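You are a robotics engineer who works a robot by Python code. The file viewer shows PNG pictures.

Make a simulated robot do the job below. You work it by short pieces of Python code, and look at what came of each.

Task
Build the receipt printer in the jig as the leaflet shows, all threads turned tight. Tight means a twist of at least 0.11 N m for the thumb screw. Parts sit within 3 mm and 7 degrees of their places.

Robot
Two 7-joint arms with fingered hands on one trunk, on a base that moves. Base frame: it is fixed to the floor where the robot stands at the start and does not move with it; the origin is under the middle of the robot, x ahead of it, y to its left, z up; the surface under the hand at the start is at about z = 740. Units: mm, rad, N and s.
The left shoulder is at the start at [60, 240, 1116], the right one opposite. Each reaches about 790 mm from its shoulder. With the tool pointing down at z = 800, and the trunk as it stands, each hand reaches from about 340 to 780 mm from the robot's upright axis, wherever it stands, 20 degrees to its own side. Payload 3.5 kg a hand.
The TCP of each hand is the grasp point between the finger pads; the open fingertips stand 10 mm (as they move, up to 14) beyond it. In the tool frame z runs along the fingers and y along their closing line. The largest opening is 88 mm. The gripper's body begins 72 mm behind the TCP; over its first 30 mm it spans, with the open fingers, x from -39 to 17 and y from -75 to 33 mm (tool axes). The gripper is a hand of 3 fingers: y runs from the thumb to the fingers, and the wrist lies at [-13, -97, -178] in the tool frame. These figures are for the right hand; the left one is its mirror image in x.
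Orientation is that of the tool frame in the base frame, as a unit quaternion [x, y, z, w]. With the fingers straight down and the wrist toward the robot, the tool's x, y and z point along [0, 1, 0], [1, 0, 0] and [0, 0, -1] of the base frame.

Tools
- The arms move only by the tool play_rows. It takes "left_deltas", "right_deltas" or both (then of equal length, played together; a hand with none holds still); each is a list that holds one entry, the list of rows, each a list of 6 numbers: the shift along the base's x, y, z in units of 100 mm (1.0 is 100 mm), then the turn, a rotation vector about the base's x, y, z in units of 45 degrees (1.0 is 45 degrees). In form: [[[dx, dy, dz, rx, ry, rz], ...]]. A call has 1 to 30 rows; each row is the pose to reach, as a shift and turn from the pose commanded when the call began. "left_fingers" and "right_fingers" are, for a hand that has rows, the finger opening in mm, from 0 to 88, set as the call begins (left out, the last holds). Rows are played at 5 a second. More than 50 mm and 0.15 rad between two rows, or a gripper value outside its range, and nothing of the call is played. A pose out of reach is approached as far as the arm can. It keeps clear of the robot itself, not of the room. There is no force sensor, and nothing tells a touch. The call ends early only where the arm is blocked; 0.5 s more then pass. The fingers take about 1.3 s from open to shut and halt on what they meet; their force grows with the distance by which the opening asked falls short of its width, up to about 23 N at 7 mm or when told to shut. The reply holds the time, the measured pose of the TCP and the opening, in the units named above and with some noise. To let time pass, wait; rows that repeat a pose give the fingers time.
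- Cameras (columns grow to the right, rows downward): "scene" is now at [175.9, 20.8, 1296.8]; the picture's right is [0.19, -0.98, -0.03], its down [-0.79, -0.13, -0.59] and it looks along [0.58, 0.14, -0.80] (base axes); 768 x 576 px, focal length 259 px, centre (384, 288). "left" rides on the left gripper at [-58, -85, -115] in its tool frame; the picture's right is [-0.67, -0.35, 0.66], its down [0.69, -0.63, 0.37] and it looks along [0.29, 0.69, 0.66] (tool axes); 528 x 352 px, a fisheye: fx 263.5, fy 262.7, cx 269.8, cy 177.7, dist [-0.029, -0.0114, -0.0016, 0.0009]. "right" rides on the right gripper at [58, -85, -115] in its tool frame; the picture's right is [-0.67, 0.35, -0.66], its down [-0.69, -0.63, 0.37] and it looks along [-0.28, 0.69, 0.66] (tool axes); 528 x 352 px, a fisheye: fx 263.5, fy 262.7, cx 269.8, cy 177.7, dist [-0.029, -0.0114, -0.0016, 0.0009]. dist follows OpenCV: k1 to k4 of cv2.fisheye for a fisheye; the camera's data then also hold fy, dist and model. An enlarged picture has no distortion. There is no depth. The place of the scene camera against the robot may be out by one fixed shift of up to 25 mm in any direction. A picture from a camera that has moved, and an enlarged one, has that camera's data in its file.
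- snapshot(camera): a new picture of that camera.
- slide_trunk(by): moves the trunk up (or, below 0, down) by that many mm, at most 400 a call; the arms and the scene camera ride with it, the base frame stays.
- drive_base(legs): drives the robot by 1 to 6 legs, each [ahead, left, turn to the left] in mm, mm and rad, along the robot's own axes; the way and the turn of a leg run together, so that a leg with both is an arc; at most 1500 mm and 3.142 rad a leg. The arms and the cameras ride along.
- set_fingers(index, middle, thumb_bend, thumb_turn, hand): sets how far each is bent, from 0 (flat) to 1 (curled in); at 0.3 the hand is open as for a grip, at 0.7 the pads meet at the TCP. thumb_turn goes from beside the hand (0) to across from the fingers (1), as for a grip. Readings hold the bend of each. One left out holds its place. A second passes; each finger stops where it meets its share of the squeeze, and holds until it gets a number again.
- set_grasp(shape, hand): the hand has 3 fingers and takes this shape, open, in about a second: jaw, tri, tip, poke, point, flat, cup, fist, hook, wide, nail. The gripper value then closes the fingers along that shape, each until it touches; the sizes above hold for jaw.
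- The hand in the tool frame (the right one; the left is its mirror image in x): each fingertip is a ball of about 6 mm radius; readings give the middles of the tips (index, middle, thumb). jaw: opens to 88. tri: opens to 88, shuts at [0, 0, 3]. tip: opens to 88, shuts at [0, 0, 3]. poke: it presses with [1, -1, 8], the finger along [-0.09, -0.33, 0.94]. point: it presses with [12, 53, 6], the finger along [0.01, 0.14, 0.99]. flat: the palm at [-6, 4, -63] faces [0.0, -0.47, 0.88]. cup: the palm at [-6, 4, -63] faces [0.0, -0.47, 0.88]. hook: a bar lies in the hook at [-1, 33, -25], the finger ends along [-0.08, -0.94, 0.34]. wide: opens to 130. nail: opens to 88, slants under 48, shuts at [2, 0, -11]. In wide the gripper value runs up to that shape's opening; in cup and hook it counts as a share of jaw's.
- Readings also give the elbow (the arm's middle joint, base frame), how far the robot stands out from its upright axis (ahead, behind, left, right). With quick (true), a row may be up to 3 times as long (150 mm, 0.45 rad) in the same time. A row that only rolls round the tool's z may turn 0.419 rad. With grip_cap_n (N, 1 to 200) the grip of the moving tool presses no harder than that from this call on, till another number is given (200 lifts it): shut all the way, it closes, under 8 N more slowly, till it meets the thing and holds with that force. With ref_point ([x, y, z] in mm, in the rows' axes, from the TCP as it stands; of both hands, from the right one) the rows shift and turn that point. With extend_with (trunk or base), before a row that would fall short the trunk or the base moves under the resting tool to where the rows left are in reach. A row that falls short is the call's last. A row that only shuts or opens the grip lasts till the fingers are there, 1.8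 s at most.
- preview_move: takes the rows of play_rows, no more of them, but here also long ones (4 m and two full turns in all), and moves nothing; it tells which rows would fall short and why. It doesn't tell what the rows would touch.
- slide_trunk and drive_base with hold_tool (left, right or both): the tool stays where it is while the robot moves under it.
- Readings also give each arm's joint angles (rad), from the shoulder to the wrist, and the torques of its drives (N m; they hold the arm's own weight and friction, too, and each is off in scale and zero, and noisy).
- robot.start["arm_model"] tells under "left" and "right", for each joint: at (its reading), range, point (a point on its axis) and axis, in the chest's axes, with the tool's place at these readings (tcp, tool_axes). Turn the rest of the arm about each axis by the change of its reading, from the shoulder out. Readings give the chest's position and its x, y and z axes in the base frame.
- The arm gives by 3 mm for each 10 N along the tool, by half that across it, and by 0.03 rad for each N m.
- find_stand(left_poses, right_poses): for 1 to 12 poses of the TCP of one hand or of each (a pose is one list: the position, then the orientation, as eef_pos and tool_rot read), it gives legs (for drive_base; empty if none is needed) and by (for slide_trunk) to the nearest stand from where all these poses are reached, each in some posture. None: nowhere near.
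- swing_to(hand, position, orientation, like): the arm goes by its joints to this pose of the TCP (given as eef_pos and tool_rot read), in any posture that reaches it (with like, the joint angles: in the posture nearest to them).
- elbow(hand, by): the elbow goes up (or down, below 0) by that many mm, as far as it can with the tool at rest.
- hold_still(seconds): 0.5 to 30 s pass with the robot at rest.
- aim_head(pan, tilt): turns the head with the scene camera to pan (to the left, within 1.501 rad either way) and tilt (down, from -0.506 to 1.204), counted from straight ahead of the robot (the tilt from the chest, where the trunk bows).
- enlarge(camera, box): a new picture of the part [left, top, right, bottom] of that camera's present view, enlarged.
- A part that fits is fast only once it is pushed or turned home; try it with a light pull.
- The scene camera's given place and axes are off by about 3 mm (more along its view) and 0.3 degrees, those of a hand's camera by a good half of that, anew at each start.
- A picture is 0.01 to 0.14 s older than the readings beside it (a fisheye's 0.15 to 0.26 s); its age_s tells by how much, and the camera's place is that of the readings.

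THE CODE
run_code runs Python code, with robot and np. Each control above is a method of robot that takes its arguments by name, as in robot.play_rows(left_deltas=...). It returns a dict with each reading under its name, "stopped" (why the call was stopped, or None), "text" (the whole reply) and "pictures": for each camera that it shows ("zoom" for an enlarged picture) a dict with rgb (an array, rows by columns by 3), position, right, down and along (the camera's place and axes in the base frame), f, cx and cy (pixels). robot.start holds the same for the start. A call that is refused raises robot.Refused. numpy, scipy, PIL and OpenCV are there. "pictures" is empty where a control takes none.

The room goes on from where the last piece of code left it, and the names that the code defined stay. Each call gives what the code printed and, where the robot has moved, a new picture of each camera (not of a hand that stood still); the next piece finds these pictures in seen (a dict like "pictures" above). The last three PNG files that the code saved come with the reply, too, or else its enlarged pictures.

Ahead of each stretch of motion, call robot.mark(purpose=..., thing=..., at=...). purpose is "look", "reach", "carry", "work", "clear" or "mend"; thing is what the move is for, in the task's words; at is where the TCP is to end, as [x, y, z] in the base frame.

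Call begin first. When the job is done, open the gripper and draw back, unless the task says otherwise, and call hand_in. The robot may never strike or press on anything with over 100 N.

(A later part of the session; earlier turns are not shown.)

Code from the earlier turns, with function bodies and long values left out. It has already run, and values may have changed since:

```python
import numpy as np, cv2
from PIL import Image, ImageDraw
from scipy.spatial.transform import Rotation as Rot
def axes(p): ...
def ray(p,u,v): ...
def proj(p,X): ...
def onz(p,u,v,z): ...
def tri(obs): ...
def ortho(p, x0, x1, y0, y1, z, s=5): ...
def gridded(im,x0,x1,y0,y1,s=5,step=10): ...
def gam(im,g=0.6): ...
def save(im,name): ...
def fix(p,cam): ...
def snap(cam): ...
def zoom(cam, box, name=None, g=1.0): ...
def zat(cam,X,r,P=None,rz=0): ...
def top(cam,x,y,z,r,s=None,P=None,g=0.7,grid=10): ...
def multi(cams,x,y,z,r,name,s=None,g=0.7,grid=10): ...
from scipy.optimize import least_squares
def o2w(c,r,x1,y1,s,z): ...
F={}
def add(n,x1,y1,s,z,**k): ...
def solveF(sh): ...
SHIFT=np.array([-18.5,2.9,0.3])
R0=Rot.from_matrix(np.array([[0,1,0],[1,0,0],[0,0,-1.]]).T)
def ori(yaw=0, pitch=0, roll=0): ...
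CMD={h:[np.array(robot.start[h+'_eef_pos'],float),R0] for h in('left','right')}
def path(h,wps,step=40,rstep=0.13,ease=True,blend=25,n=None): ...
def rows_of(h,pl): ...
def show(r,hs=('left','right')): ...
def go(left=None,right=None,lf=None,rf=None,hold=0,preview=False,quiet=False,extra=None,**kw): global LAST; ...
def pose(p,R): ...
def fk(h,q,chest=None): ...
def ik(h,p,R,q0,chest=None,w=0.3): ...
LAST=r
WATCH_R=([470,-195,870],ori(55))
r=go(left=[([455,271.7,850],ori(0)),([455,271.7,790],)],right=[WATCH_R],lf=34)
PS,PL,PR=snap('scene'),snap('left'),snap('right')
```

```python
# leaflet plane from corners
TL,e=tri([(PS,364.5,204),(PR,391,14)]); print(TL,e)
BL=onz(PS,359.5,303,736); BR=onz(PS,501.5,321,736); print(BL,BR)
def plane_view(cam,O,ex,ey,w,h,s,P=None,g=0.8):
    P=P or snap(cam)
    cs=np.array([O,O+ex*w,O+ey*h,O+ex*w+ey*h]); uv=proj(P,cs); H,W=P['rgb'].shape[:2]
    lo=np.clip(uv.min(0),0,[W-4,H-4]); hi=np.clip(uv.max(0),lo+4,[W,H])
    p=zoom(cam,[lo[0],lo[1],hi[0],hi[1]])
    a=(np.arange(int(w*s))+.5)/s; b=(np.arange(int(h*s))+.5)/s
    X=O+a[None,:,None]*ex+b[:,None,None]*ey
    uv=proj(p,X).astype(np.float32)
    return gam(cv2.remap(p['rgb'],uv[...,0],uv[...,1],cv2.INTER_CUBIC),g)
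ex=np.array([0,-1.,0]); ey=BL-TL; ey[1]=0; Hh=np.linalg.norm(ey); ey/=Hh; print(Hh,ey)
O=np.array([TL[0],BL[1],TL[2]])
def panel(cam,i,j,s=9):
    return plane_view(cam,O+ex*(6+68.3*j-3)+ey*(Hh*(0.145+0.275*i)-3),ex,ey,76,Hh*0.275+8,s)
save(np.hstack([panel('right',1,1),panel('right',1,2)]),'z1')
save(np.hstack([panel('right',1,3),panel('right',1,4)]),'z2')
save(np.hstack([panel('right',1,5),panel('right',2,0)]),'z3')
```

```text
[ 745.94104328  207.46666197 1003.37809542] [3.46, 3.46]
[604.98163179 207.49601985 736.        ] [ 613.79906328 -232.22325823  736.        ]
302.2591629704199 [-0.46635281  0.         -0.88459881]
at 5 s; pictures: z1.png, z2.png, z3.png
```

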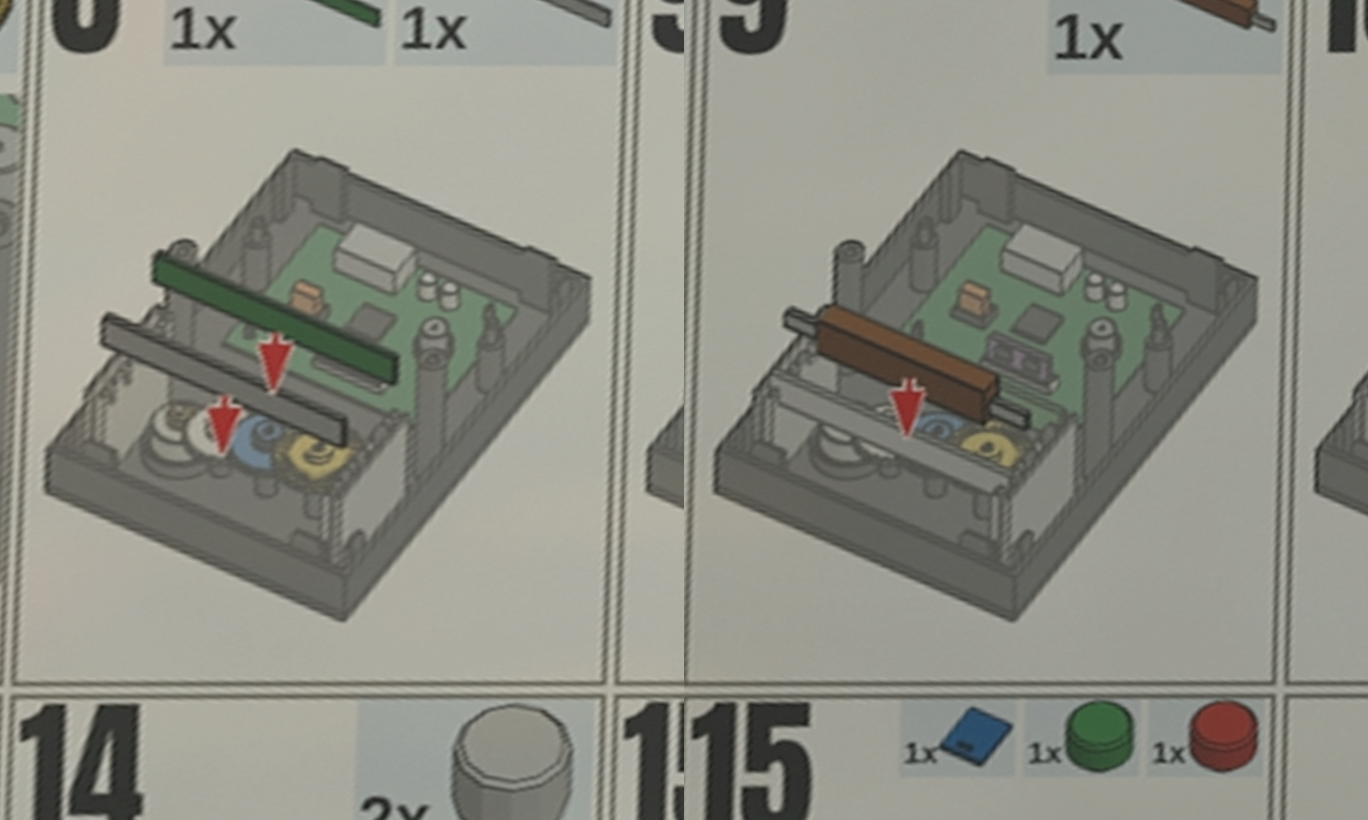

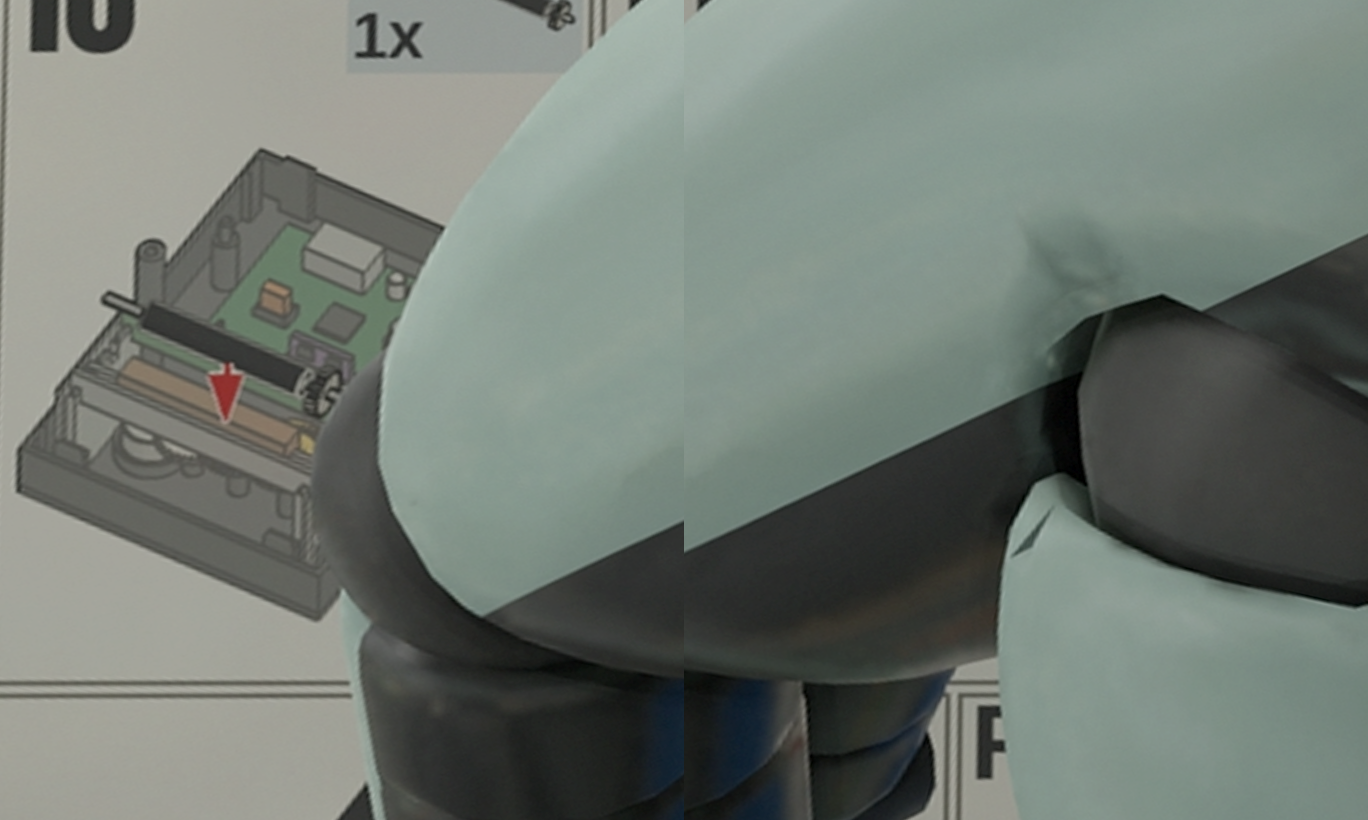

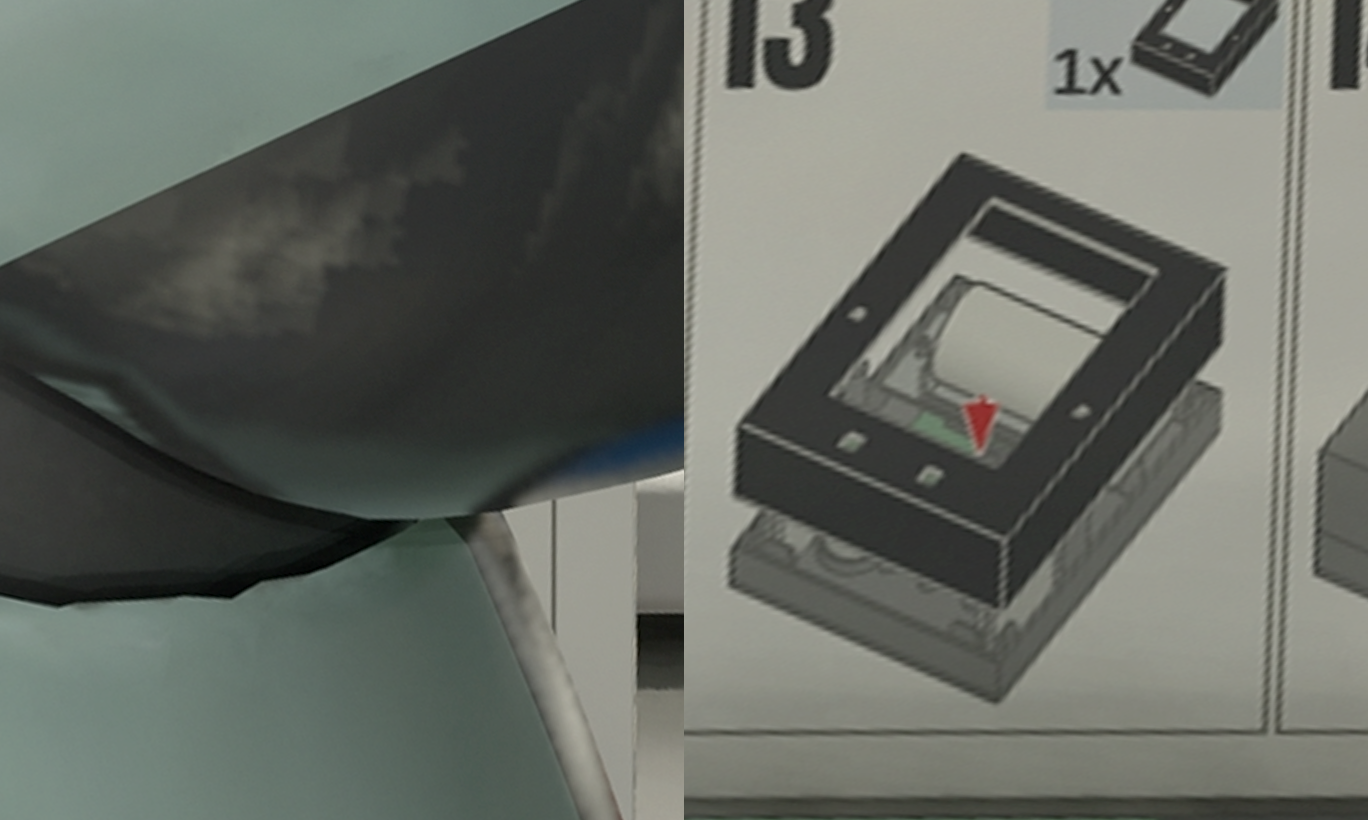

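```python
im,pL=top('left',425.5,256.5,743.3,60,s=10,g=0.9,grid=10); save(im,'z1')
im1,p1=top('scene',440,-2,745,70,s=5.5,g=0.55); im2,p2=top('right',440,-2,745,70,s=5.5,g=0.55); save(np.hstack([im1,im2]),'z2')
a=zat('right',[335,0,775],60,rz=20); save(gam(a['rgb'],0.6),'z3')
```

```text
at 5 s; pictures: z1.png, z2.png, z3.png
```

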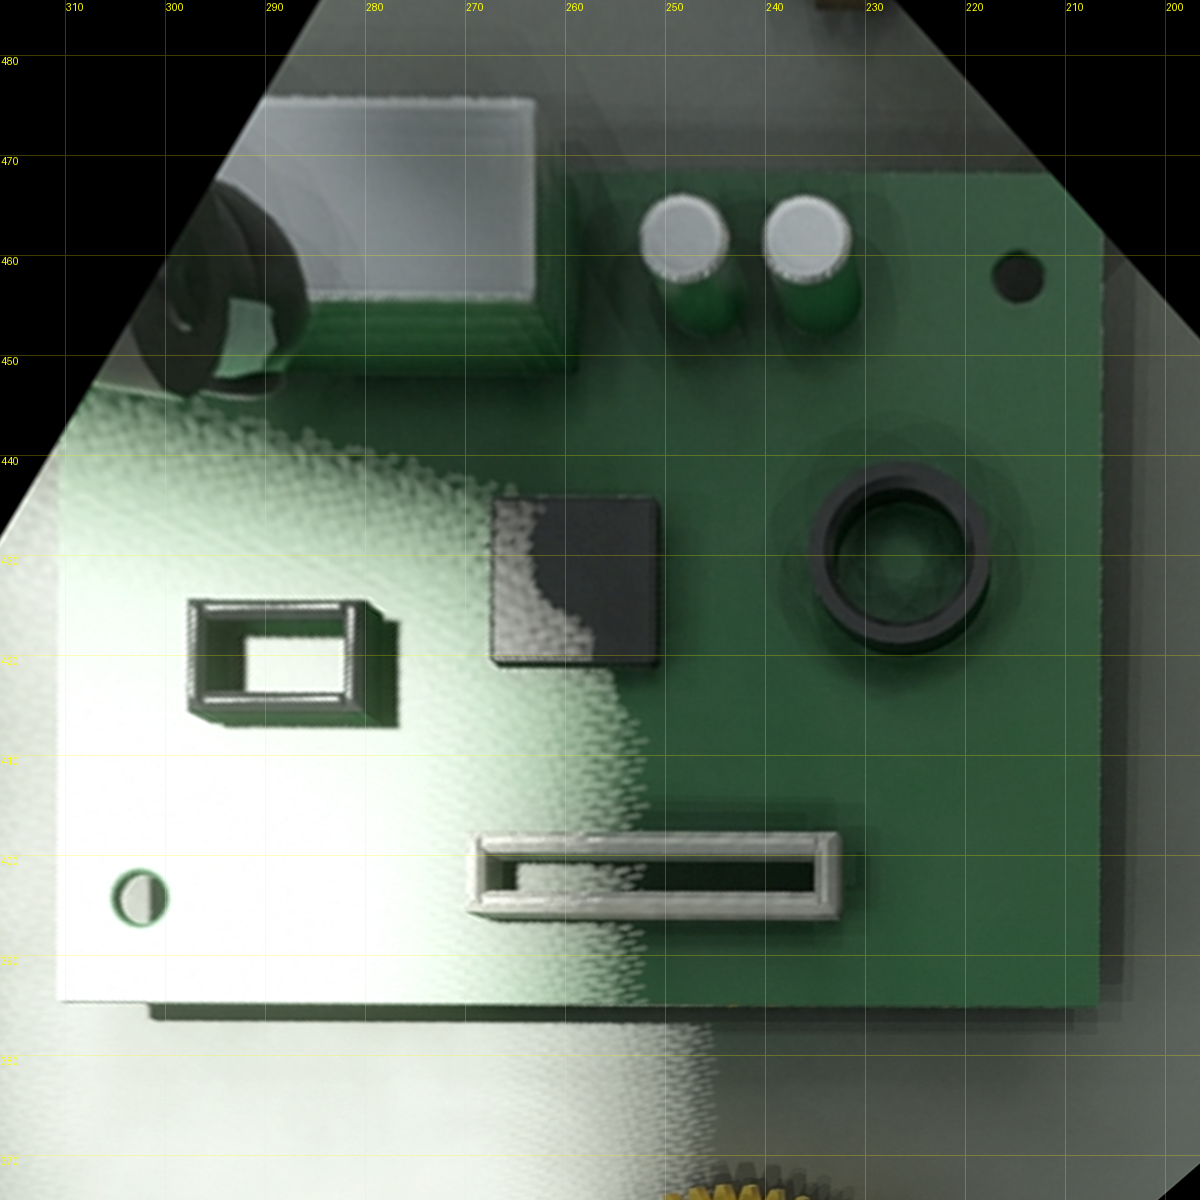

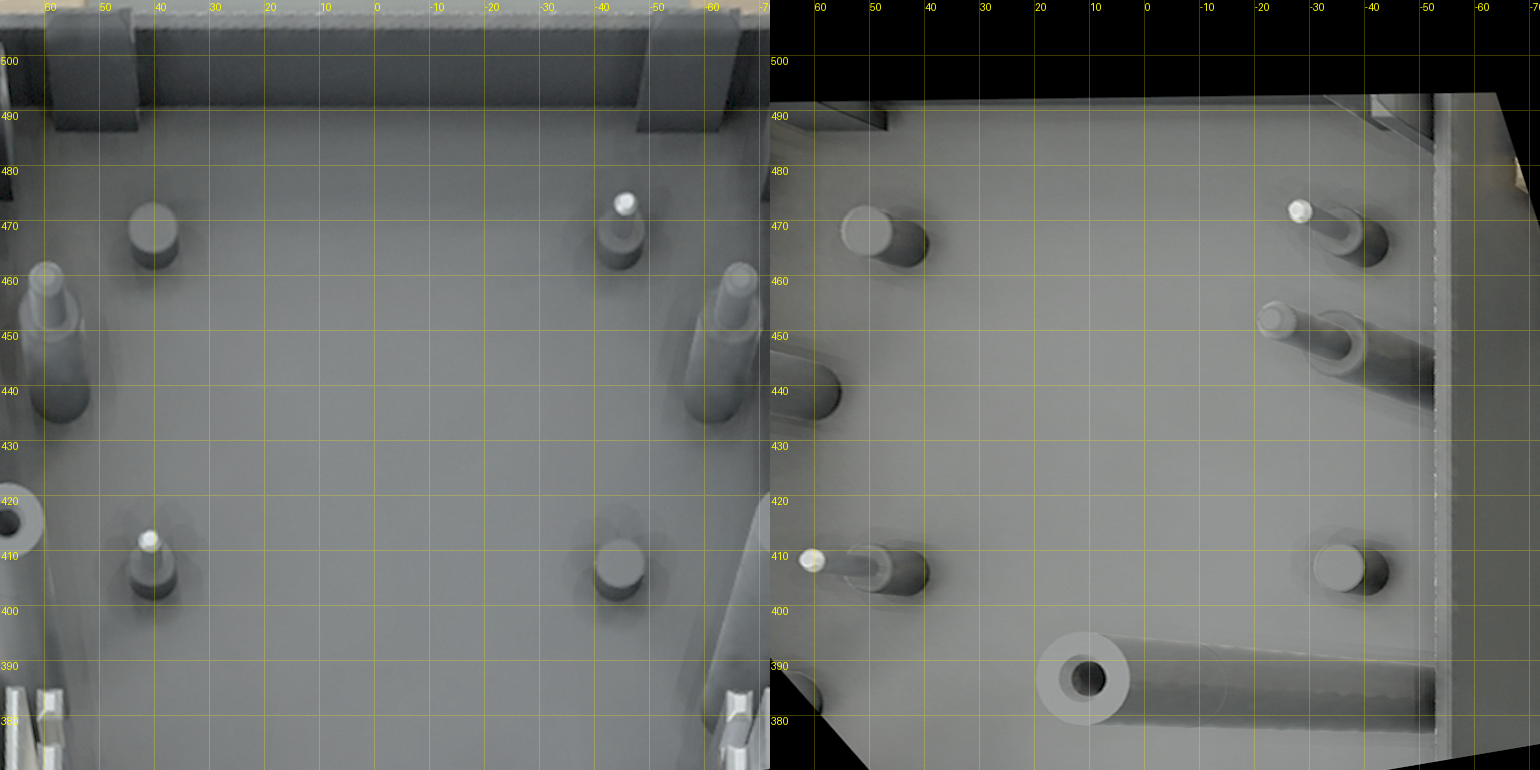

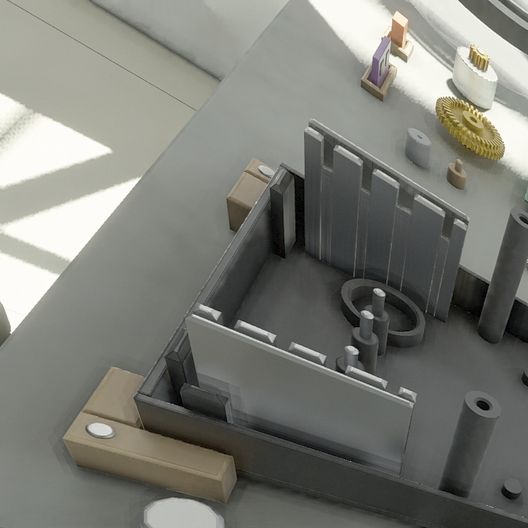

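```python
from scipy.ndimage import map_coordinates, gaussian_filter
from scipy.optimize import minimize
CAL={'scene':np.zeros(9),'left':np.zeros(6),'right':np.zeros(6)}
CAL['scene'][6:]=SHIFT
def corr(cam,pos,A,c):
    # A rows: right, down, along
    A2=(Rot.from_rotvec(A.T@c[3:6]).as_matrix()@A.T).T
    p2=pos+A.T@c[:3]+(c[6:9] if cam=='scene' else 0)
    return p2,A2
def orth(A):
    u,_,vt=np.linalg.svd(A); return u@vt
def fix(p,cam):
    p=dict(p); p['raw']=(np.array(p['position'],float),orth(axes(p))); p['cam']=cam
    return refix(p)
def refix(p):
    pos,A=corr(p['cam'],*p['raw'],CAL[p['cam']])
    p['position']=pos; p['right'],p['down'],p['along']=A; return p
OBS=[]   # (cam, view id, raw pos, raw axes, direction in the camera's frame, point name, sigma rad)
for n,f in F.items():
    for c,w in f.items():
        cam={'s':'scene','l':'left','r':'right'}[c[0]]; p=robot.start['pictures'][cam]; A=orth(axes(p))
        d=w-np.array(p['position']); d/=np.linalg.norm(d)
        OBS.append((cam,cam+'0',np.array(p['position'],float),A,A@d,n,0.0007))
PT={n:X+[0,0,5] for n,X in solveF(SHIFT)[0].items()}
def findc(im,s,rad,search,pol=0,rtol=0.12,arc=None):
    g=im.astype(float); g=np.stack([gaussian_filter(g[...,k],1.5) for k in range(3)],-1)
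    H,W=g.shape[:2]; th=np.linspace(0,2*np.pi,72,endpoint=False) if arc is None else np.radians(np.linspace(arc[0],arc[1],60))
    cs,sn=np.cos(th),np.sin(th); gl=g.mean(-1)
    gy,gx=np.gradient(gl)
    def sc(cx,cy,r):
        cx=np.atleast_1d(cx)[:,None];cy=np.atleast_1d(cy)[:,None]
        co=[cy+r*sn,cx+r*cs]
        d=map_coordinates(gx,co,order=1)*cs+map_coordinates(gy,co,order=1)*sn
        d=np.abs(d) if pol==0 else d*pol
        return (np.sign(d)*np.abs(d)**0.6).mean(1)
    k=np.arange(-search*s,search*s+1,2); X,Y=np.meshgrid(k+(W-1)/2,k+(H-1)/2); best=(-1e9,)
    for r in rad*s*np.linspace(1-rtol,1+rtol,5):
        v=sc(X.ravel(),Y.ravel(),r); i=v.argmax()
        if v[i]>best[0]: best=(v[i],X.ravel()[i],Y.ravel()[i],r)
    o=minimize(lambda z:-sc(*z)[0],best[1:],method='Nelder-Mead',options=dict(initial_simplex=np.array(best[1:])+np.vstack([np.zeros(3),np.eye(3)])))
    return o.x
def circ(cam,X,rad,search=4,pol=0,P=None,g=0.7,label='',rtol=0.12,arc=None,size=220):
    X=np.asarray(X,float); r=rad+search+2; s=size/2/r
    p=zat(cam,X,max(r*1.6,14),P); im=ortho(p,X[0]-r,X[0]+r,X[1]-r,X[1]+r,X[2],s)
    cx,cy,rr=findc(im,s,rad,search,pol,rtol,arc)
    W=o2w(cx,cy,X[0]+r,X[1]+r,s,X[2])
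    I=Image.fromarray(gam(im,g)); d=ImageDraw.Draw(I); d.ellipse([cx-rr,cy-rr,cx+rr,cy+rr],outline=(255,0,0)); d.text((2,2),label+' '+cam,fill=(255,255,0))
    return W,rr/s,p,np.array(I.resize((size,size)))
def sheet(ims,name,cols=6):
    ims=list(ims)
    while len(ims)%cols and len(ims)>cols: ims.append(np.zeros_like(ims[0]))
    save(np.vstack([np.hstack(ims[i:i+cols]) for i in range(0,len(ims),cols)]),name)
def mkobs(p,W,name,vid,sig=0.0005):
    d=W-p['position']; d/=np.linalg.norm(d)
    return (p['cam'],vid,p['raw'][0],p['raw'][1],axes(p)@d,name,sig)
FE={'white':(2.2,1),'blue':(2.2,1),'buzz':(1.2,1),'pcbh1':(2.6,1),'pcbh2':(2.7,0),'cap1':(4,-1),'cap2':(4,-1),'postL':(6.1,0),'postR':(6.1,0),'pinL':(1.7,-1),'pinR':(1.7,-1),'bossL':(4.5,-1),'bossR':(4.5,-1),'ax1':(1.7,-1),'ax2':(1.7,-1)}
PS,PL,PR=snap('scene'),snap('left'),snap('right'); PP={'scene':PS,'left':PL,'right':PR}
cand=[];ims=[]
for cam,names in (('scene',list(FE)),('left',['white','pcbh1','pcbh2','cap1','cap2']),('right',['white','postL','postR','pinL','pinR','bossL','bossR','ax1','ax2'])):
    for n in names:
        W,rr,p,im=circ(cam,PT[n],FE[n][0],5,FE[n][1],PP[cam],label='%d %s'%(len(cand),n))
        cand.append(mkobs(p,W,n,cam+'1')); ims.append(im)
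sheet(ims,'z1')
```

```text
at 5 s; pictures: z1.png
```

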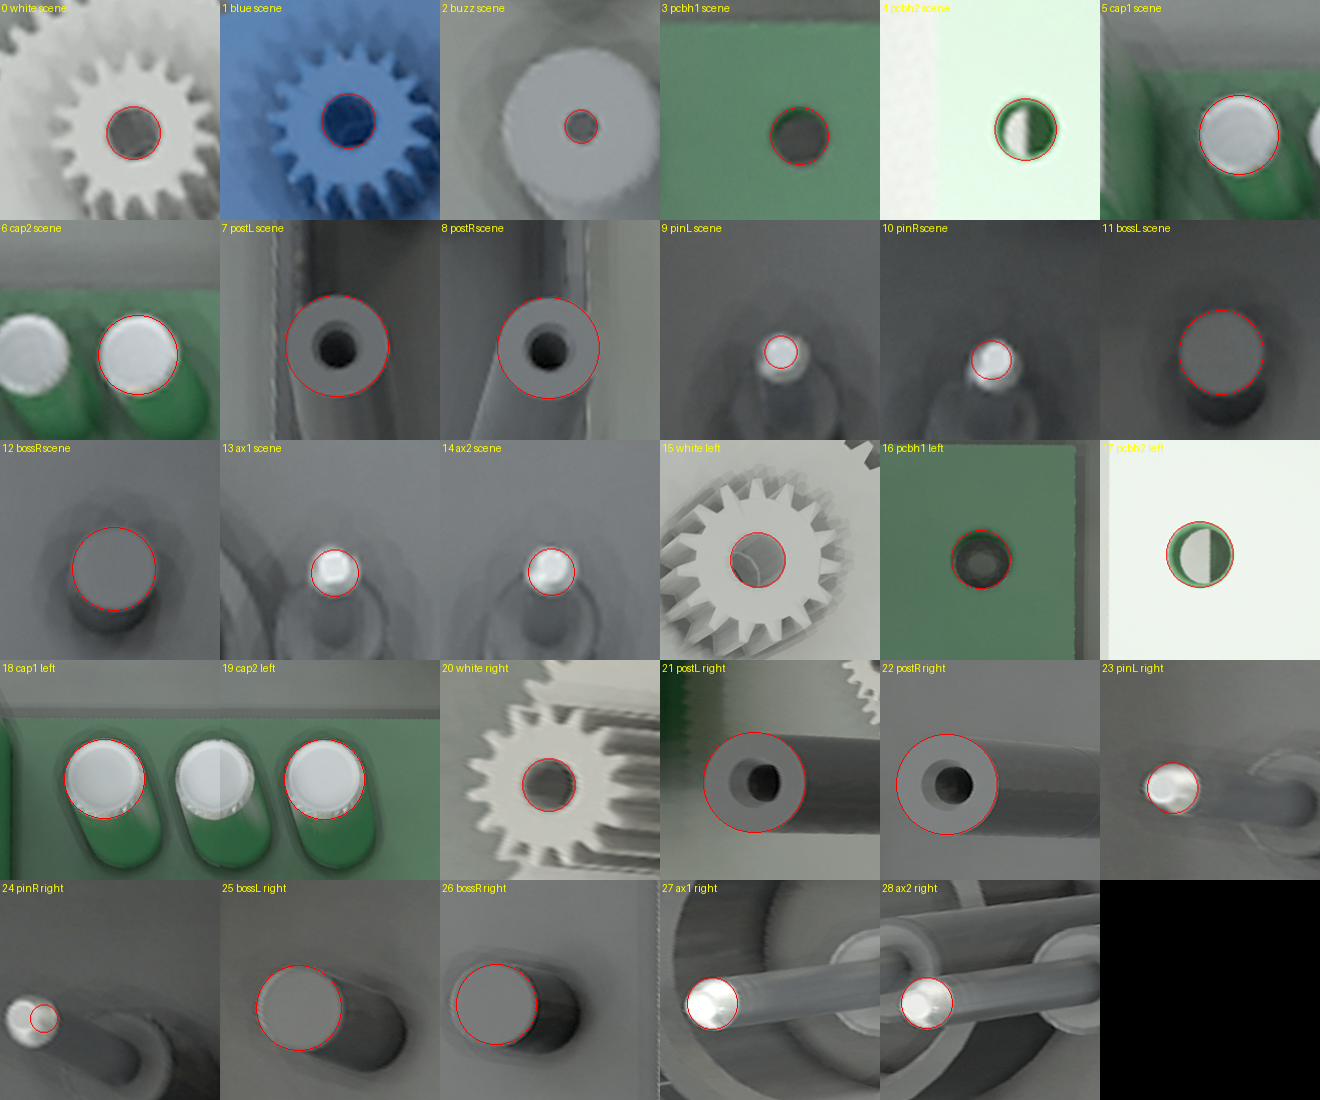

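```python
for i,o in enumerate(cand):
    if i in (24,): continue
    if o[5] in ('pinL','pinR','ax1','ax2'): o=o[:6]+(0.0012,)
    OBS.append(o)
OBS=[o[:6]+(0.0013,) if (o[1].endswith('0') and o[5][:3] in('pos','pin','ax1','ax2','ax3')) else o for o in OBS]
def bundle(extra=None,verbose=True,spos=0.5,srot=0.0012):
    global CAL,PT
    names=sorted({o[5] for o in OBS}); views=sorted({o[1] for o in OBS})
    ni={n:i for i,n in enumerate(names)}; vi={v:i for i,v in enumerate(views)}
    x0=np.r_[CAL['scene'],CAL['left'],CAL['right'],np.zeros(6*len(views)),np.concatenate([PT[n] for n in names])]
    sl={'scene':slice(0,9),'left':slice(9,15),'right':slice(15,21)}; o1=21; o2=21+6*len(views)
    pri=np.r_[[3,3,5,.005,.005,.005,20,20,20],[1.8,1.8,2.8,.003,.003,.003]*2,([spos]*3+[srot]*3)*len(views)]
    vw={}
    for o in OBS: vw.setdefault(o[1],[]).append(o)
    pre={v:(os[0][0],os[0][2],os[0][3],np.array([o[4] for o in os]),np.array([ni[o[5]] for o in os]),np.array([o[6] for o in os])) for v,os in vw.items()}
    def f(x,det=False):
        res=[];P=x[o2:].reshape(-1,3);D={}
        for v,(cam,pos,A,d,idx,sg) in pre.items():
            c=x[sl[cam]].copy(); c[:6]+=x[o1+6*vi[v]:o1+6*vi[v]+6]
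            p2,A2=corr(cam,pos,A,c); q=(P[idx]-p2)@A2.T; L=np.linalg.norm(q,axis=1); e=q/L[:,None]-d
            res.append((e/sg[:,None]).ravel()); D[v]=np.linalg.norm(e,axis=1)*L
        if det: return D
        res.append(x[:o2]/pri)
        if extra: res.append(np.array(extra({n:P[ni[n]] for n in names})))
        return np.concatenate(res)
    r=least_squares(f,x0,x_scale=np.r_[pri,np.ones(3*len(names))],loss='soft_l1',f_scale=2)
    x=r.x; sd=np.sqrt(np.diag(np.linalg.inv(r.jac.T@r.jac)))
    for c in sl: CAL[c]=x[sl[c]].copy()
    for n in names: PT[n]=x[o2+3*ni[n]:o2+3*ni[n]+3].copy()
    if verbose:
        for c in sl: print(c,x[sl[c]].round(4),'+-',sd[sl[c]].round(4))
        for v,e in f(x,True).items(): print(v,'res',e.round(2),'view err',x[o1+6*vi[v]:o1+6*vi[v]+3].round(2),(x[o1+6*vi[v]+3:o1+6*vi[v]+6]*1000).round(1))
        for n in names: print(n,PT[n].round(2),sd[o2+3*ni[n]:o2+3*ni[n]+3].round(1))
np.set_printoptions(suppress=True,linewidth=200)
def level(P): return [(P['postL'][2]-P['postR'][2])/0.2,(P['bossL'][2]-P['bossR'][2])/0.2,(P['pcbh1'][2]-P['pcbh2'][2])/0.2,(P['pinL'][2]-P['pinR'][2])/0.3]
bundle(level)
```

```text
scene [ -0.0988   0.5736  -0.8168   0.0016  -0.0072   0.0021 -15.3228  -0.6062  -3.2525] +- [2.9662 2.9212 4.6333 0.003  0.0034 0.0023 4.3401 3.7971 4.6626]
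left [ 1.5716 -0.7264 -0.5263  0.0002  0.0011 -0.0024] +- [1.3602 1.438  1.596  0.0023 0.0022 0.0022]
right [ 0.068   0.0297 -2.0911 -0.0029  0.      0.0023] +- [1.2165 1.088  1.7645 0.002  0.0022 0.0021]
scene0 res [0.12 0.21 0.1  0.14 0.2  0.06 0.06 0.23 0.18 0.14 0.22 0.11 0.04 0.12 0.01 0.03 0.12] view err [ 0.   -0.04 -0.09] [ 0.2 -0.3 -0.1]
left0 res [0.1  0.09 0.01 0.11 0.08 0.04 0.11] view err [ 0.04 -0.08 -0.05] [0.2 0.2 0. ]
right0 res [0.04 0.15 0.18 0.04 0.14 0.26 0.21 0.35 0.17 0.04 0.19 0.16 0.   0.2  0.1 ] view err [ 0.01 -0.1  -0.26] [-0.5  0.4  0.4]
scene1 res [0.09 0.11 0.07 0.02 0.09 0.06 0.06 0.16 0.17 0.29 0.26 0.1  0.09 0.42 0.38] view err [-0.01  0.05  0.08] [-0.1 -0.1  0.2]
left1 res [0.01 0.02 0.02 0.01 0.02] view err [0.08 0.02 0.03] [-0.2 -0.  -0.4]
right1 res [0.05 0.06 0.04 0.06 0.11 0.04 0.08 0.07] view err [-0.    0.1   0.19] [ 0.1 -0.4 -0.1]
ax1 [338.73  14.93 778.87] [1.3 1.1 1.8]
ax2 [338.64  -7.97 784.9 ] [1.3 1.  1.8]
ax3 [338.48 -32.88 787.34] [1.3 1.1 2.5]
blue [320.91 137.46 751.32] [1.4 1.2 1.9]
bossL [465.05  41.84 751.97] [1.1 1.  1.8]
bossR [405.16 -41.8  751.91] [1.1 1.  1.8]
buzz [326.88 186.64 754.36] [1.4 1.3 1.9]
cap1 [451.9  242.52 759.11] [1.3 1.3 1.8]
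cap2 [451.89 231.55 759.04] [1.3 1.3 1.8]
pcbc [383.82 204.35 749.42] [1.3 1.3 1.8]
pcbh1 [453.73 212.53 749.3 ] [1.3 1.2 1.8]
pcbh2 [394.   296.67 749.31] [1.4 1.4 1.8]
pinL [405.38  41.83 760.35] [1.2 1.  1.8]
pinR [465.12 -41.9  760.35] [1.1 1.  1.8]
postL [381.62  62.63 818.77] [1.2 1.  1.7]
postR [381.36 -62.68 818.82] [1.2 1.  1.7]
white [406.2  158.95 750.79] [1.3 1.2 1.8]
at 5 s; pictures: none, as the robot has not moved
```

```python
PS,PL,PR=snap('scene'),snap('left'),snap('right')
im,pL=top('left',445,262,763.3,35,s=11,g=0.9,grid=5); save(im,'z1')
print(proj(PR,[452,270,793]))
def side(cam,y,x0,x1,z0,z1,s=6,P=None,g=0.8,step=10):
    # view of the plane y=const, seen from -y: right=+x, up=+z
    P=P or snap(cam); c=np.array([(x0+x1)/2,y,(z0+z1)/2])
    pts=np.array([[x,y,z] for x in(x0,x1) for z in(z0,z1)]); uv=proj(P,pts); H,W=P['rgb'].shape[:2]
    lo=np.clip(uv.min(0),0,[W-4,H-4]); hi=np.clip(uv.max(0),lo+4,[W,H]); p=zoom(cam,[lo[0],lo[1],hi[0],hi[1]])
    xs=x0+(np.arange(int((x1-x0)*s))+.5)/s; zs=z1-(np.arange(int((z1-z0)*s))+.5)/s
    X=np.stack(np.broadcast_arrays(xs[None,:],np.full((1,1),float(y)),zs[:,None]),-1); uv=proj(p,X).astype(np.float32)
    I=Image.fromarray(gam(cv2.remap(p['rgb'],uv[...,0],uv[...,1],cv2.INTER_CUBIC),g)).convert('RGBA'); O=Image.new('RGBA',I.size,(0,0,0,0)); d=ImageDraw.Draw(O)
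    for x in np.arange(np.ceil(x0/step)*step,x1,step): c=(x-x0)*s; d.line([(c,0),(c,I.size[1])],fill=(255,255,0,60)); d.text((c+1,1),'%d'%x,fill=(255,255,0,255))
    for z in np.arange(np.ceil(z0/step)*step,z1,step): r=(z1-z)*s; d.line([(0,r),(I.size[0],r)],fill=(255,255,0,60)); d.text((1,r),'%d'%z,fill=(255,255,0,255))
    return np.array(Image.alpha_composite(I,O).convert('RGB'))
save(side('right',266,390,530,730,870),'z2')
save(side('right',56,295,400,735,830,s=9,g=0.6,step=5),'z3')
```

```text
[207.78544723 -15.32199951]
at 5 s; pictures: z1.png, z2.png, z3.png
```

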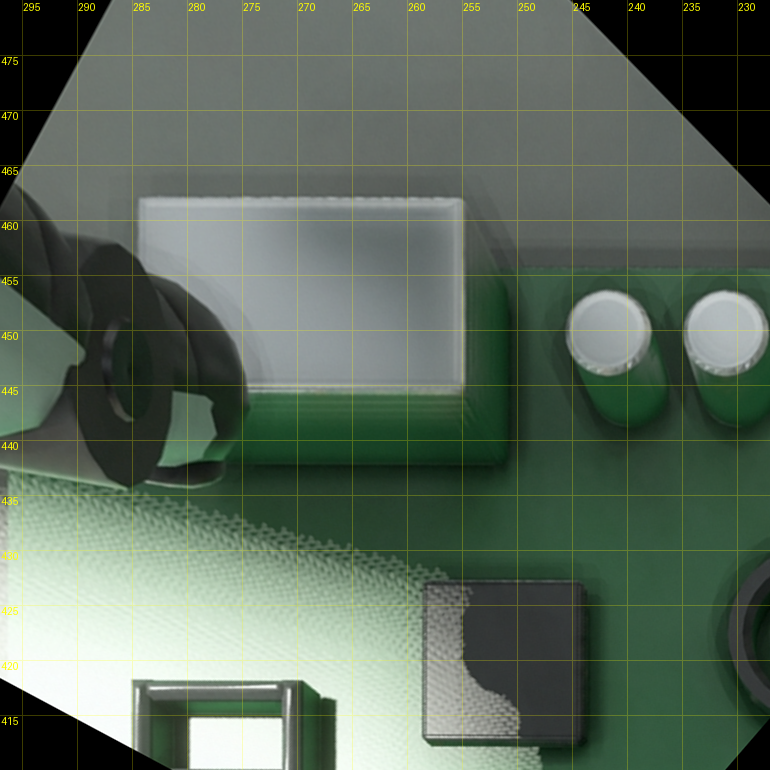

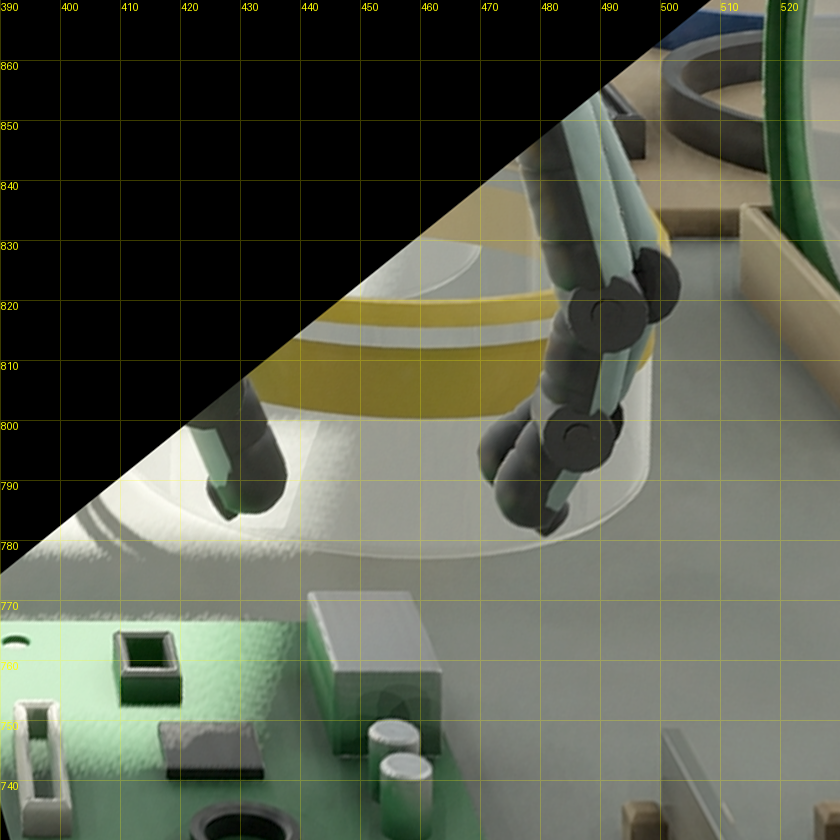

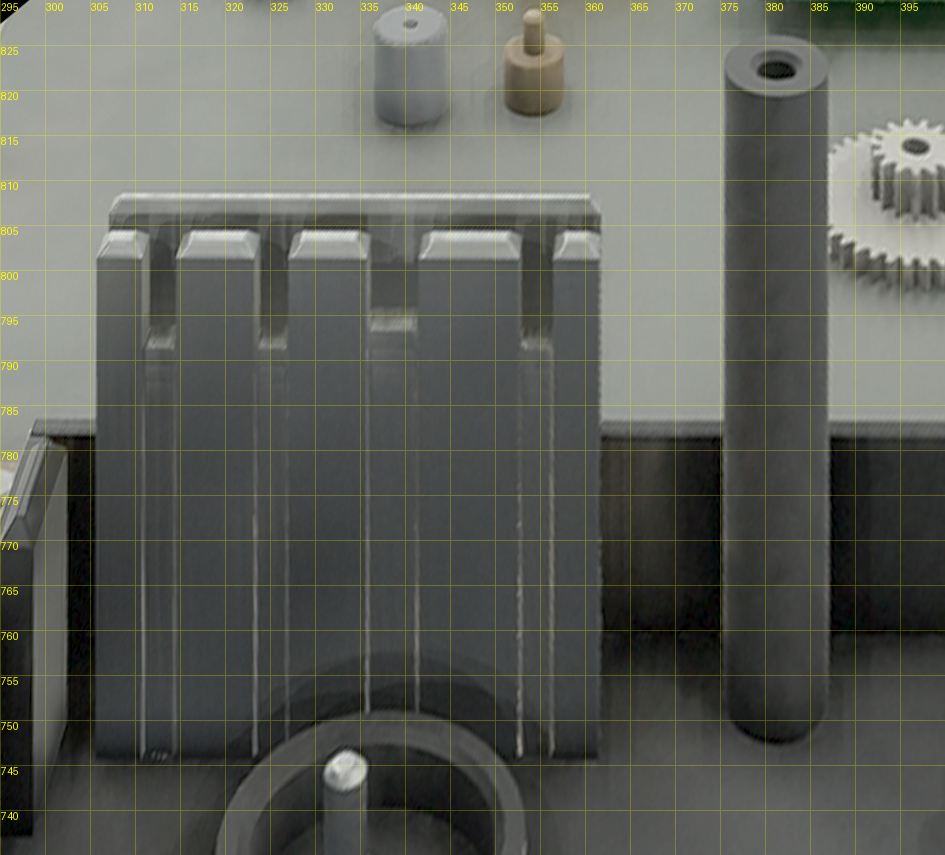

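```python
def tips(h,r=None):
    r=r or LAST; R=Rot.from_quat(r[h+'_tool_rot']); return np.array(r[h+'_eef_pos'])+R.apply(np.array(r[h+'_fingertips']))
def ball(d,p,X,rad,col=(255,0,0)):
    v=X-p['position']; v/=np.linalg.norm(v); a=np.cross(v,[0,0,1.]); a/=np.linalg.norm(a); b=np.cross(v,a)
    th=np.linspace(0,2*np.pi,40); uv=proj(p,X+rad*(np.cos(th)[:,None]*a+np.sin(th)[:,None]*b)); d.line([tuple(u) for u in uv],fill=col)
def aim(cam,X,r,size=400,P=None,g=0.7,up=(0,0,1.)):
    # upright pinhole view aimed at X, half width r (mm at X)
    X=np.asarray(X,float); p=zat(cam,X,r*0.9,P,rz=r*0.9); o=p['position']; v=X-o; D=np.linalg.norm(v); v/=D
    a=np.cross(v,up); a/=np.linalg.norm(a); b=np.cross(v,a); f=size/2/r*D
    q=dict(position=o,right=a,down=b,along=v,f=f,cx=(size-1)/2,cy=(size-1)/2,cam=cam,src=p)
    k=(np.arange(size)-(size-1)/2)/f; W=o+100*(v+k[None,:,None]*a+k[:,None,None]*b); uv=proj(p,W).astype(np.float32)
    q['rgb']=gam(cv2.remap(p['rgb'],uv[...,0],uv[...,1],cv2.INTER_CUBIC),g); return q
ims=[];QQ={}
for cam,h in(('left','left'),('right','right'),('right','left')):
    T=tips(h)
    for i in range(3):
        q=aim(cam,T[i],16,P=PP[cam] if False else None,g=0.55); I=Image.fromarray(q['rgb']); d=ImageDraw.Draw(I)
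        ball(d,q,T[i],6); d.text((2,2),'%s cam, %s tip %d'%(cam,h,i),fill=(255,255,0)); ims.append(np.array(I)); QQ[cam,h,i]=q
sheet(ims,'z1',3)
```

```text
at 5 s; pictures: z1.png
```

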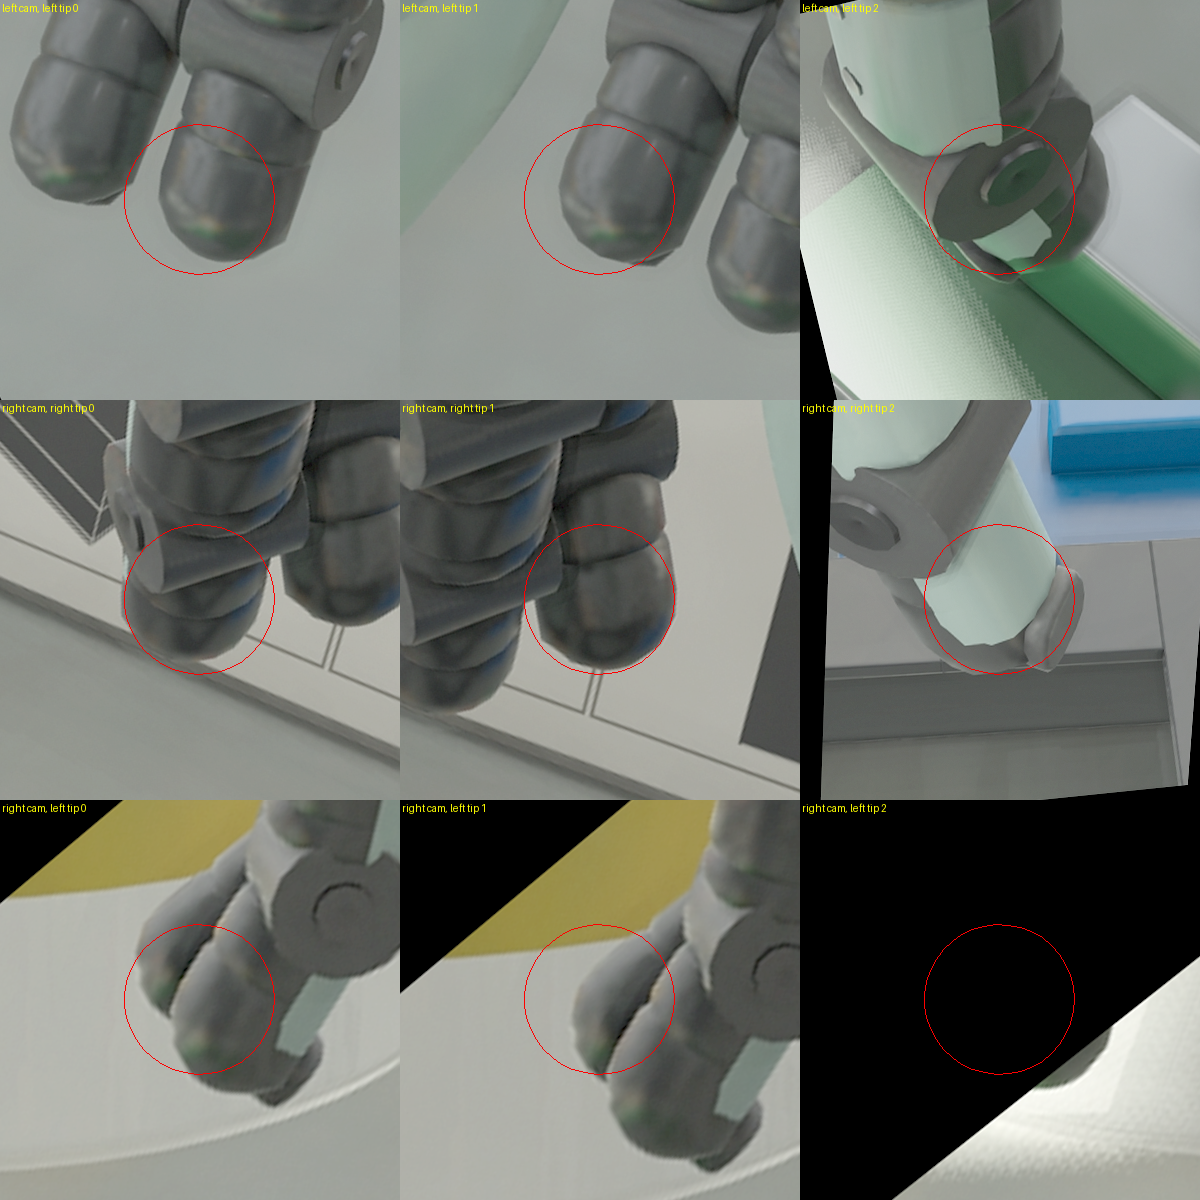

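```python
KNOWN={}
def obs_px(q,u,v,name,vid,sig=0.0006):
    W=q['position']+100*ray(q,u,v); return mkobs(q['src'],W,name,vid,sig)
for (cam,h,i),(u,v) in {('left','left',0):(225,197),('left','left',1):(225,200),('right','right',0):(192,192),('right','right',1):(206,201),('right','left',0):(239,228),('right','left',1):(238,219)}.items():
    n='tip1_%s%d'%(h,i); KNOWN[n]=(tips(h)[i],0.6); PT[n]=tips(h)[i].copy()
    OBS.append(obs_px(QQ[cam,h,i],u,v,n,cam+'1',0.0015))
def level(P):
    r=[(P['postL'][2]-P['postR'][2])/0.2,(P['bossL'][2]-P['bossR'][2])/0.2,(P['pcbh1'][2]-P['pcbh2'][2])/0.2,(P['pinL'][2]-P['pinR'][2])/0.3]
    for n,(X,s) in KNOWN.items():
        if n in P: r+=list((P[n]-X)/s)
    return r
bundle(level)
PS,PL,PR=snap('scene'),snap('left'),snap('right')
im,pL=top('left',445,262,PT['pcbh1'][2]+14,35,s=11,g=0.9,grid=5); save(im,'z1')
```

```text
scene [ -0.0845   0.3993  -0.9342   0.0017  -0.0076   0.0013 -18.4159  -0.5746  -0.7328] +- [2.966  2.9094 4.641  0.003  0.0034 0.0019 4.1143 3.7157 4.3643]
left [ 0.9692  0.5242 -3.0252 -0.0004  0.001  -0.0024] +- [0.7605 0.7449 1.0187 0.0022 0.0021 0.0021]
right [ 0.3073  0.3058 -4.9389 -0.0016 -0.0005  0.0014] +- [0.6825 0.6411 1.2076 0.0018 0.0021 0.0016]
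scene0 res [0.11 0.23 0.07 0.14 0.24 0.07 0.07 0.23 0.12 0.1  0.26 0.18 0.01 0.08 0.   0.1  0.11] view err [ 0.01 -0.03 -0.04] [ 0.2 -0.2 -0.1]
left0 res [0.09 0.05 0.04 0.15 0.1  0.05 0.11] view err [-0.03 -0.06 -0.1 ] [0.2 0.2 0.1]
right0 res [0.01 0.17 0.17 0.07 0.14 0.26 0.25 0.38 0.17 0.01 0.23 0.2  0.   0.23 0.14] view err [ 0.19  0.05 -0.37] [-0.8  0.5  0.1]
scene1 res [0.11 0.13 0.06 0.04 0.17 0.05 0.05 0.13 0.08 0.3  0.23 0.11 0.06 0.36 0.32] view err [-0.01  0.04  0.03] [-0.1 -0.1  0.2]
left1 res [0.01 0.02 0.03 0.01 0.02 0.02 0.04] view err [0.1  0.1  0.02] [-0.3 -0.  -0.4]
right1 res [0.03 0.05 0.03 0.05 0.16 0.07 0.12 0.08 0.17 0.09 0.8  0.45] view err [-0.17 -0.03  0.24] [ 0.5 -0.6  0.1]
ax1 [336.43  14.99 779.84] [0.7 0.6 0.8]
ax2 [336.38  -8.   785.84] [0.8 0.6 0.8]
ax3 [336.29 -32.99 788.27] [0.8 0.7 2. ]
blue [318.43 137.84 752.4 ] [0.7 0.6 1.1]
bossL [463.22  42.19 752.82] [0.6 0.5 0.7]
bossR [403.24 -41.89 752.73] [0.7 0.5 0.7]
buzz [324.42 187.18 755.4 ] [0.7 0.6 1.1]
cap1 [449.55 243.23 760.48] [0.7 0.5 0.9]
cap2 [449.55 232.25 760.39] [0.7 0.5 0.8]
pcbc [381.42 204.96 750.59] [0.7 0.6 0.9]
pcbh1 [451.41 213.2  750.61] [0.7 0.5 0.8]
pcbh2 [391.55 297.45 750.63] [0.7 0.6 0.8]
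pinL [403.3   42.08 761.29] [0.7 0.6 0.9]
pinR [463.37 -41.85 761.29] [0.8 0.7 0.9]
postL [379.4   62.97 819.9 ] [0.6 0.6 0.7]
postR [379.37 -62.89 819.88] [0.7 0.5 0.7]
tip1_left0 [475.05 265.68 790.07] [0.5 0.5 0.5]
tip1_left1 [474.79 279.59 790.34] [0.5 0.5 0.5]
tip1_right0 [ 491.1  -152.81  870.54] [0.5 0.5 0.5]
tip1_right1 [ 502.96 -160.48  869.48] [0.5 0.5 0.5]
white [403.88 159.48 751.95] [0.6 0.5 0.7]
at 5 s; pictures: z1.png
```

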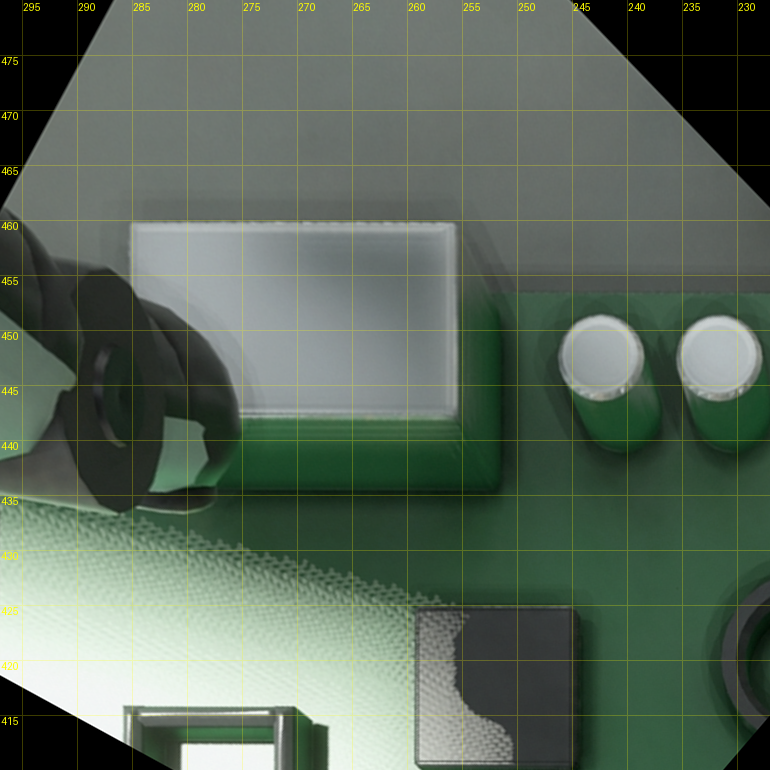

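```python
robot.mark(purpose='reach',thing='circuit board',at=[451,268,762])
go(left=[([451.2,268,775],),([451.2,268,761.8],)],step=20)
def grip(h,val,cap=None,n=1,quiet=False):
    global LAST
    a={h+'_deltas':[[[0.]*6]*n],h+'_fingers':float(val)}
    if cap is not None: a['grip_cap_n']=cap
    LAST=robot.play_rows(**a)
    if not quiet: show(LAST,[h])
    return LAST
r=grip('left',0)
print(r['left_joint torques'])
PL=snap('left'); ims=[]
for n in('pcbh1','pcbh2'):
    W,rr,p,im=circ('left',PT[n],2.65,3,1 if n=='pcbh1' else 0,PL,label=n); ims.append(im); print(n,W.round(2),PT[n].round(2),rr)
sheet(ims,'z1')
```

```text
left t 6.0 pos [452.6 268.7 762. ] err [1.4 0.7 0.2] rot err [-0.16  0.16  0.  ] open 35.6 tips [[-4.8, 22.5, 2.5], [9.0, 22.4, 2.3], [-0.2, -23.0, 2.7]]
left t 7.9 pos [452.4 268.5 761.6] err [ 1.2  0.5 -0.2] rot err [-0.16  0.    0.  ] open 12.4 tips [[-5.9, 11.0, 3.2], [8.7, 12.4, 3.8], [0.0, -12.8, 2.4]]
[6.9, 5.61, 4.57, 3.73, -0.17, 0.01, 0.1]
pcbh1 [449.64 214.36 750.61] [451.41 213.2  750.61] 2.4761426904715997
pcbh2 [390.51 299.14 750.63] [391.55 297.45 750.63] 2.8654089583761286
at 8 s; pictures: scene, left, z1.png
```

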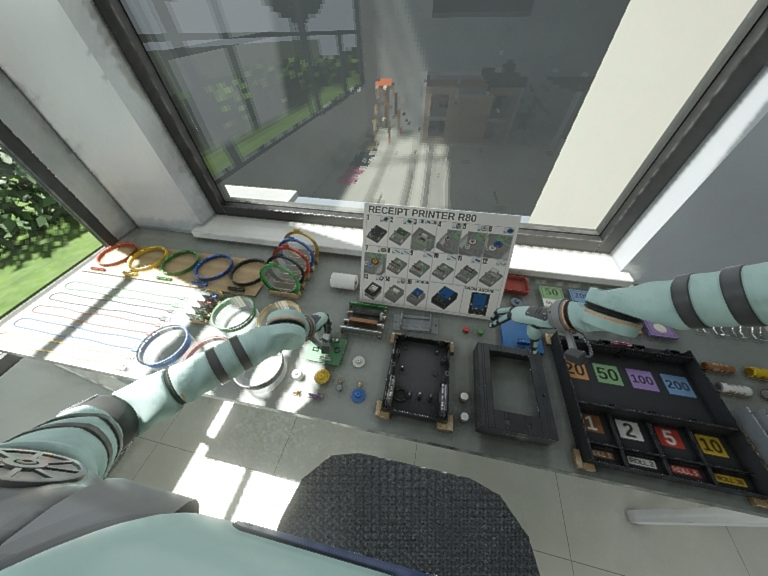

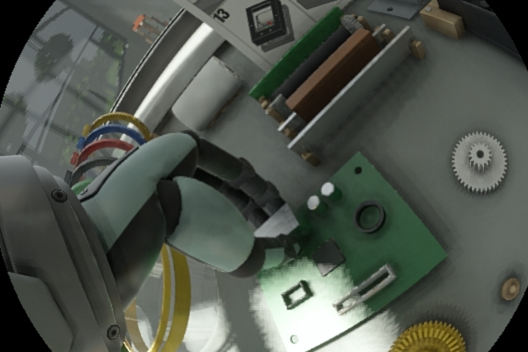

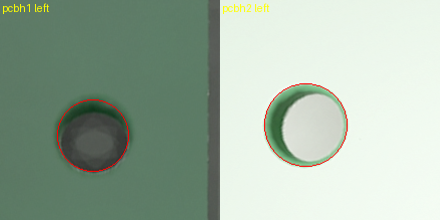

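```python
q=aim('left',[451,268,758],28,size=600); q2=aim('right',[445,262,758],55,size=600); q3=aim('scene',[435,260,758],65,size=600)
save(np.hstack([q['rgb'],q2['rgb'],q3['rgb']]),'z1')
```

```text
at 8 s; pictures: z1.png
```

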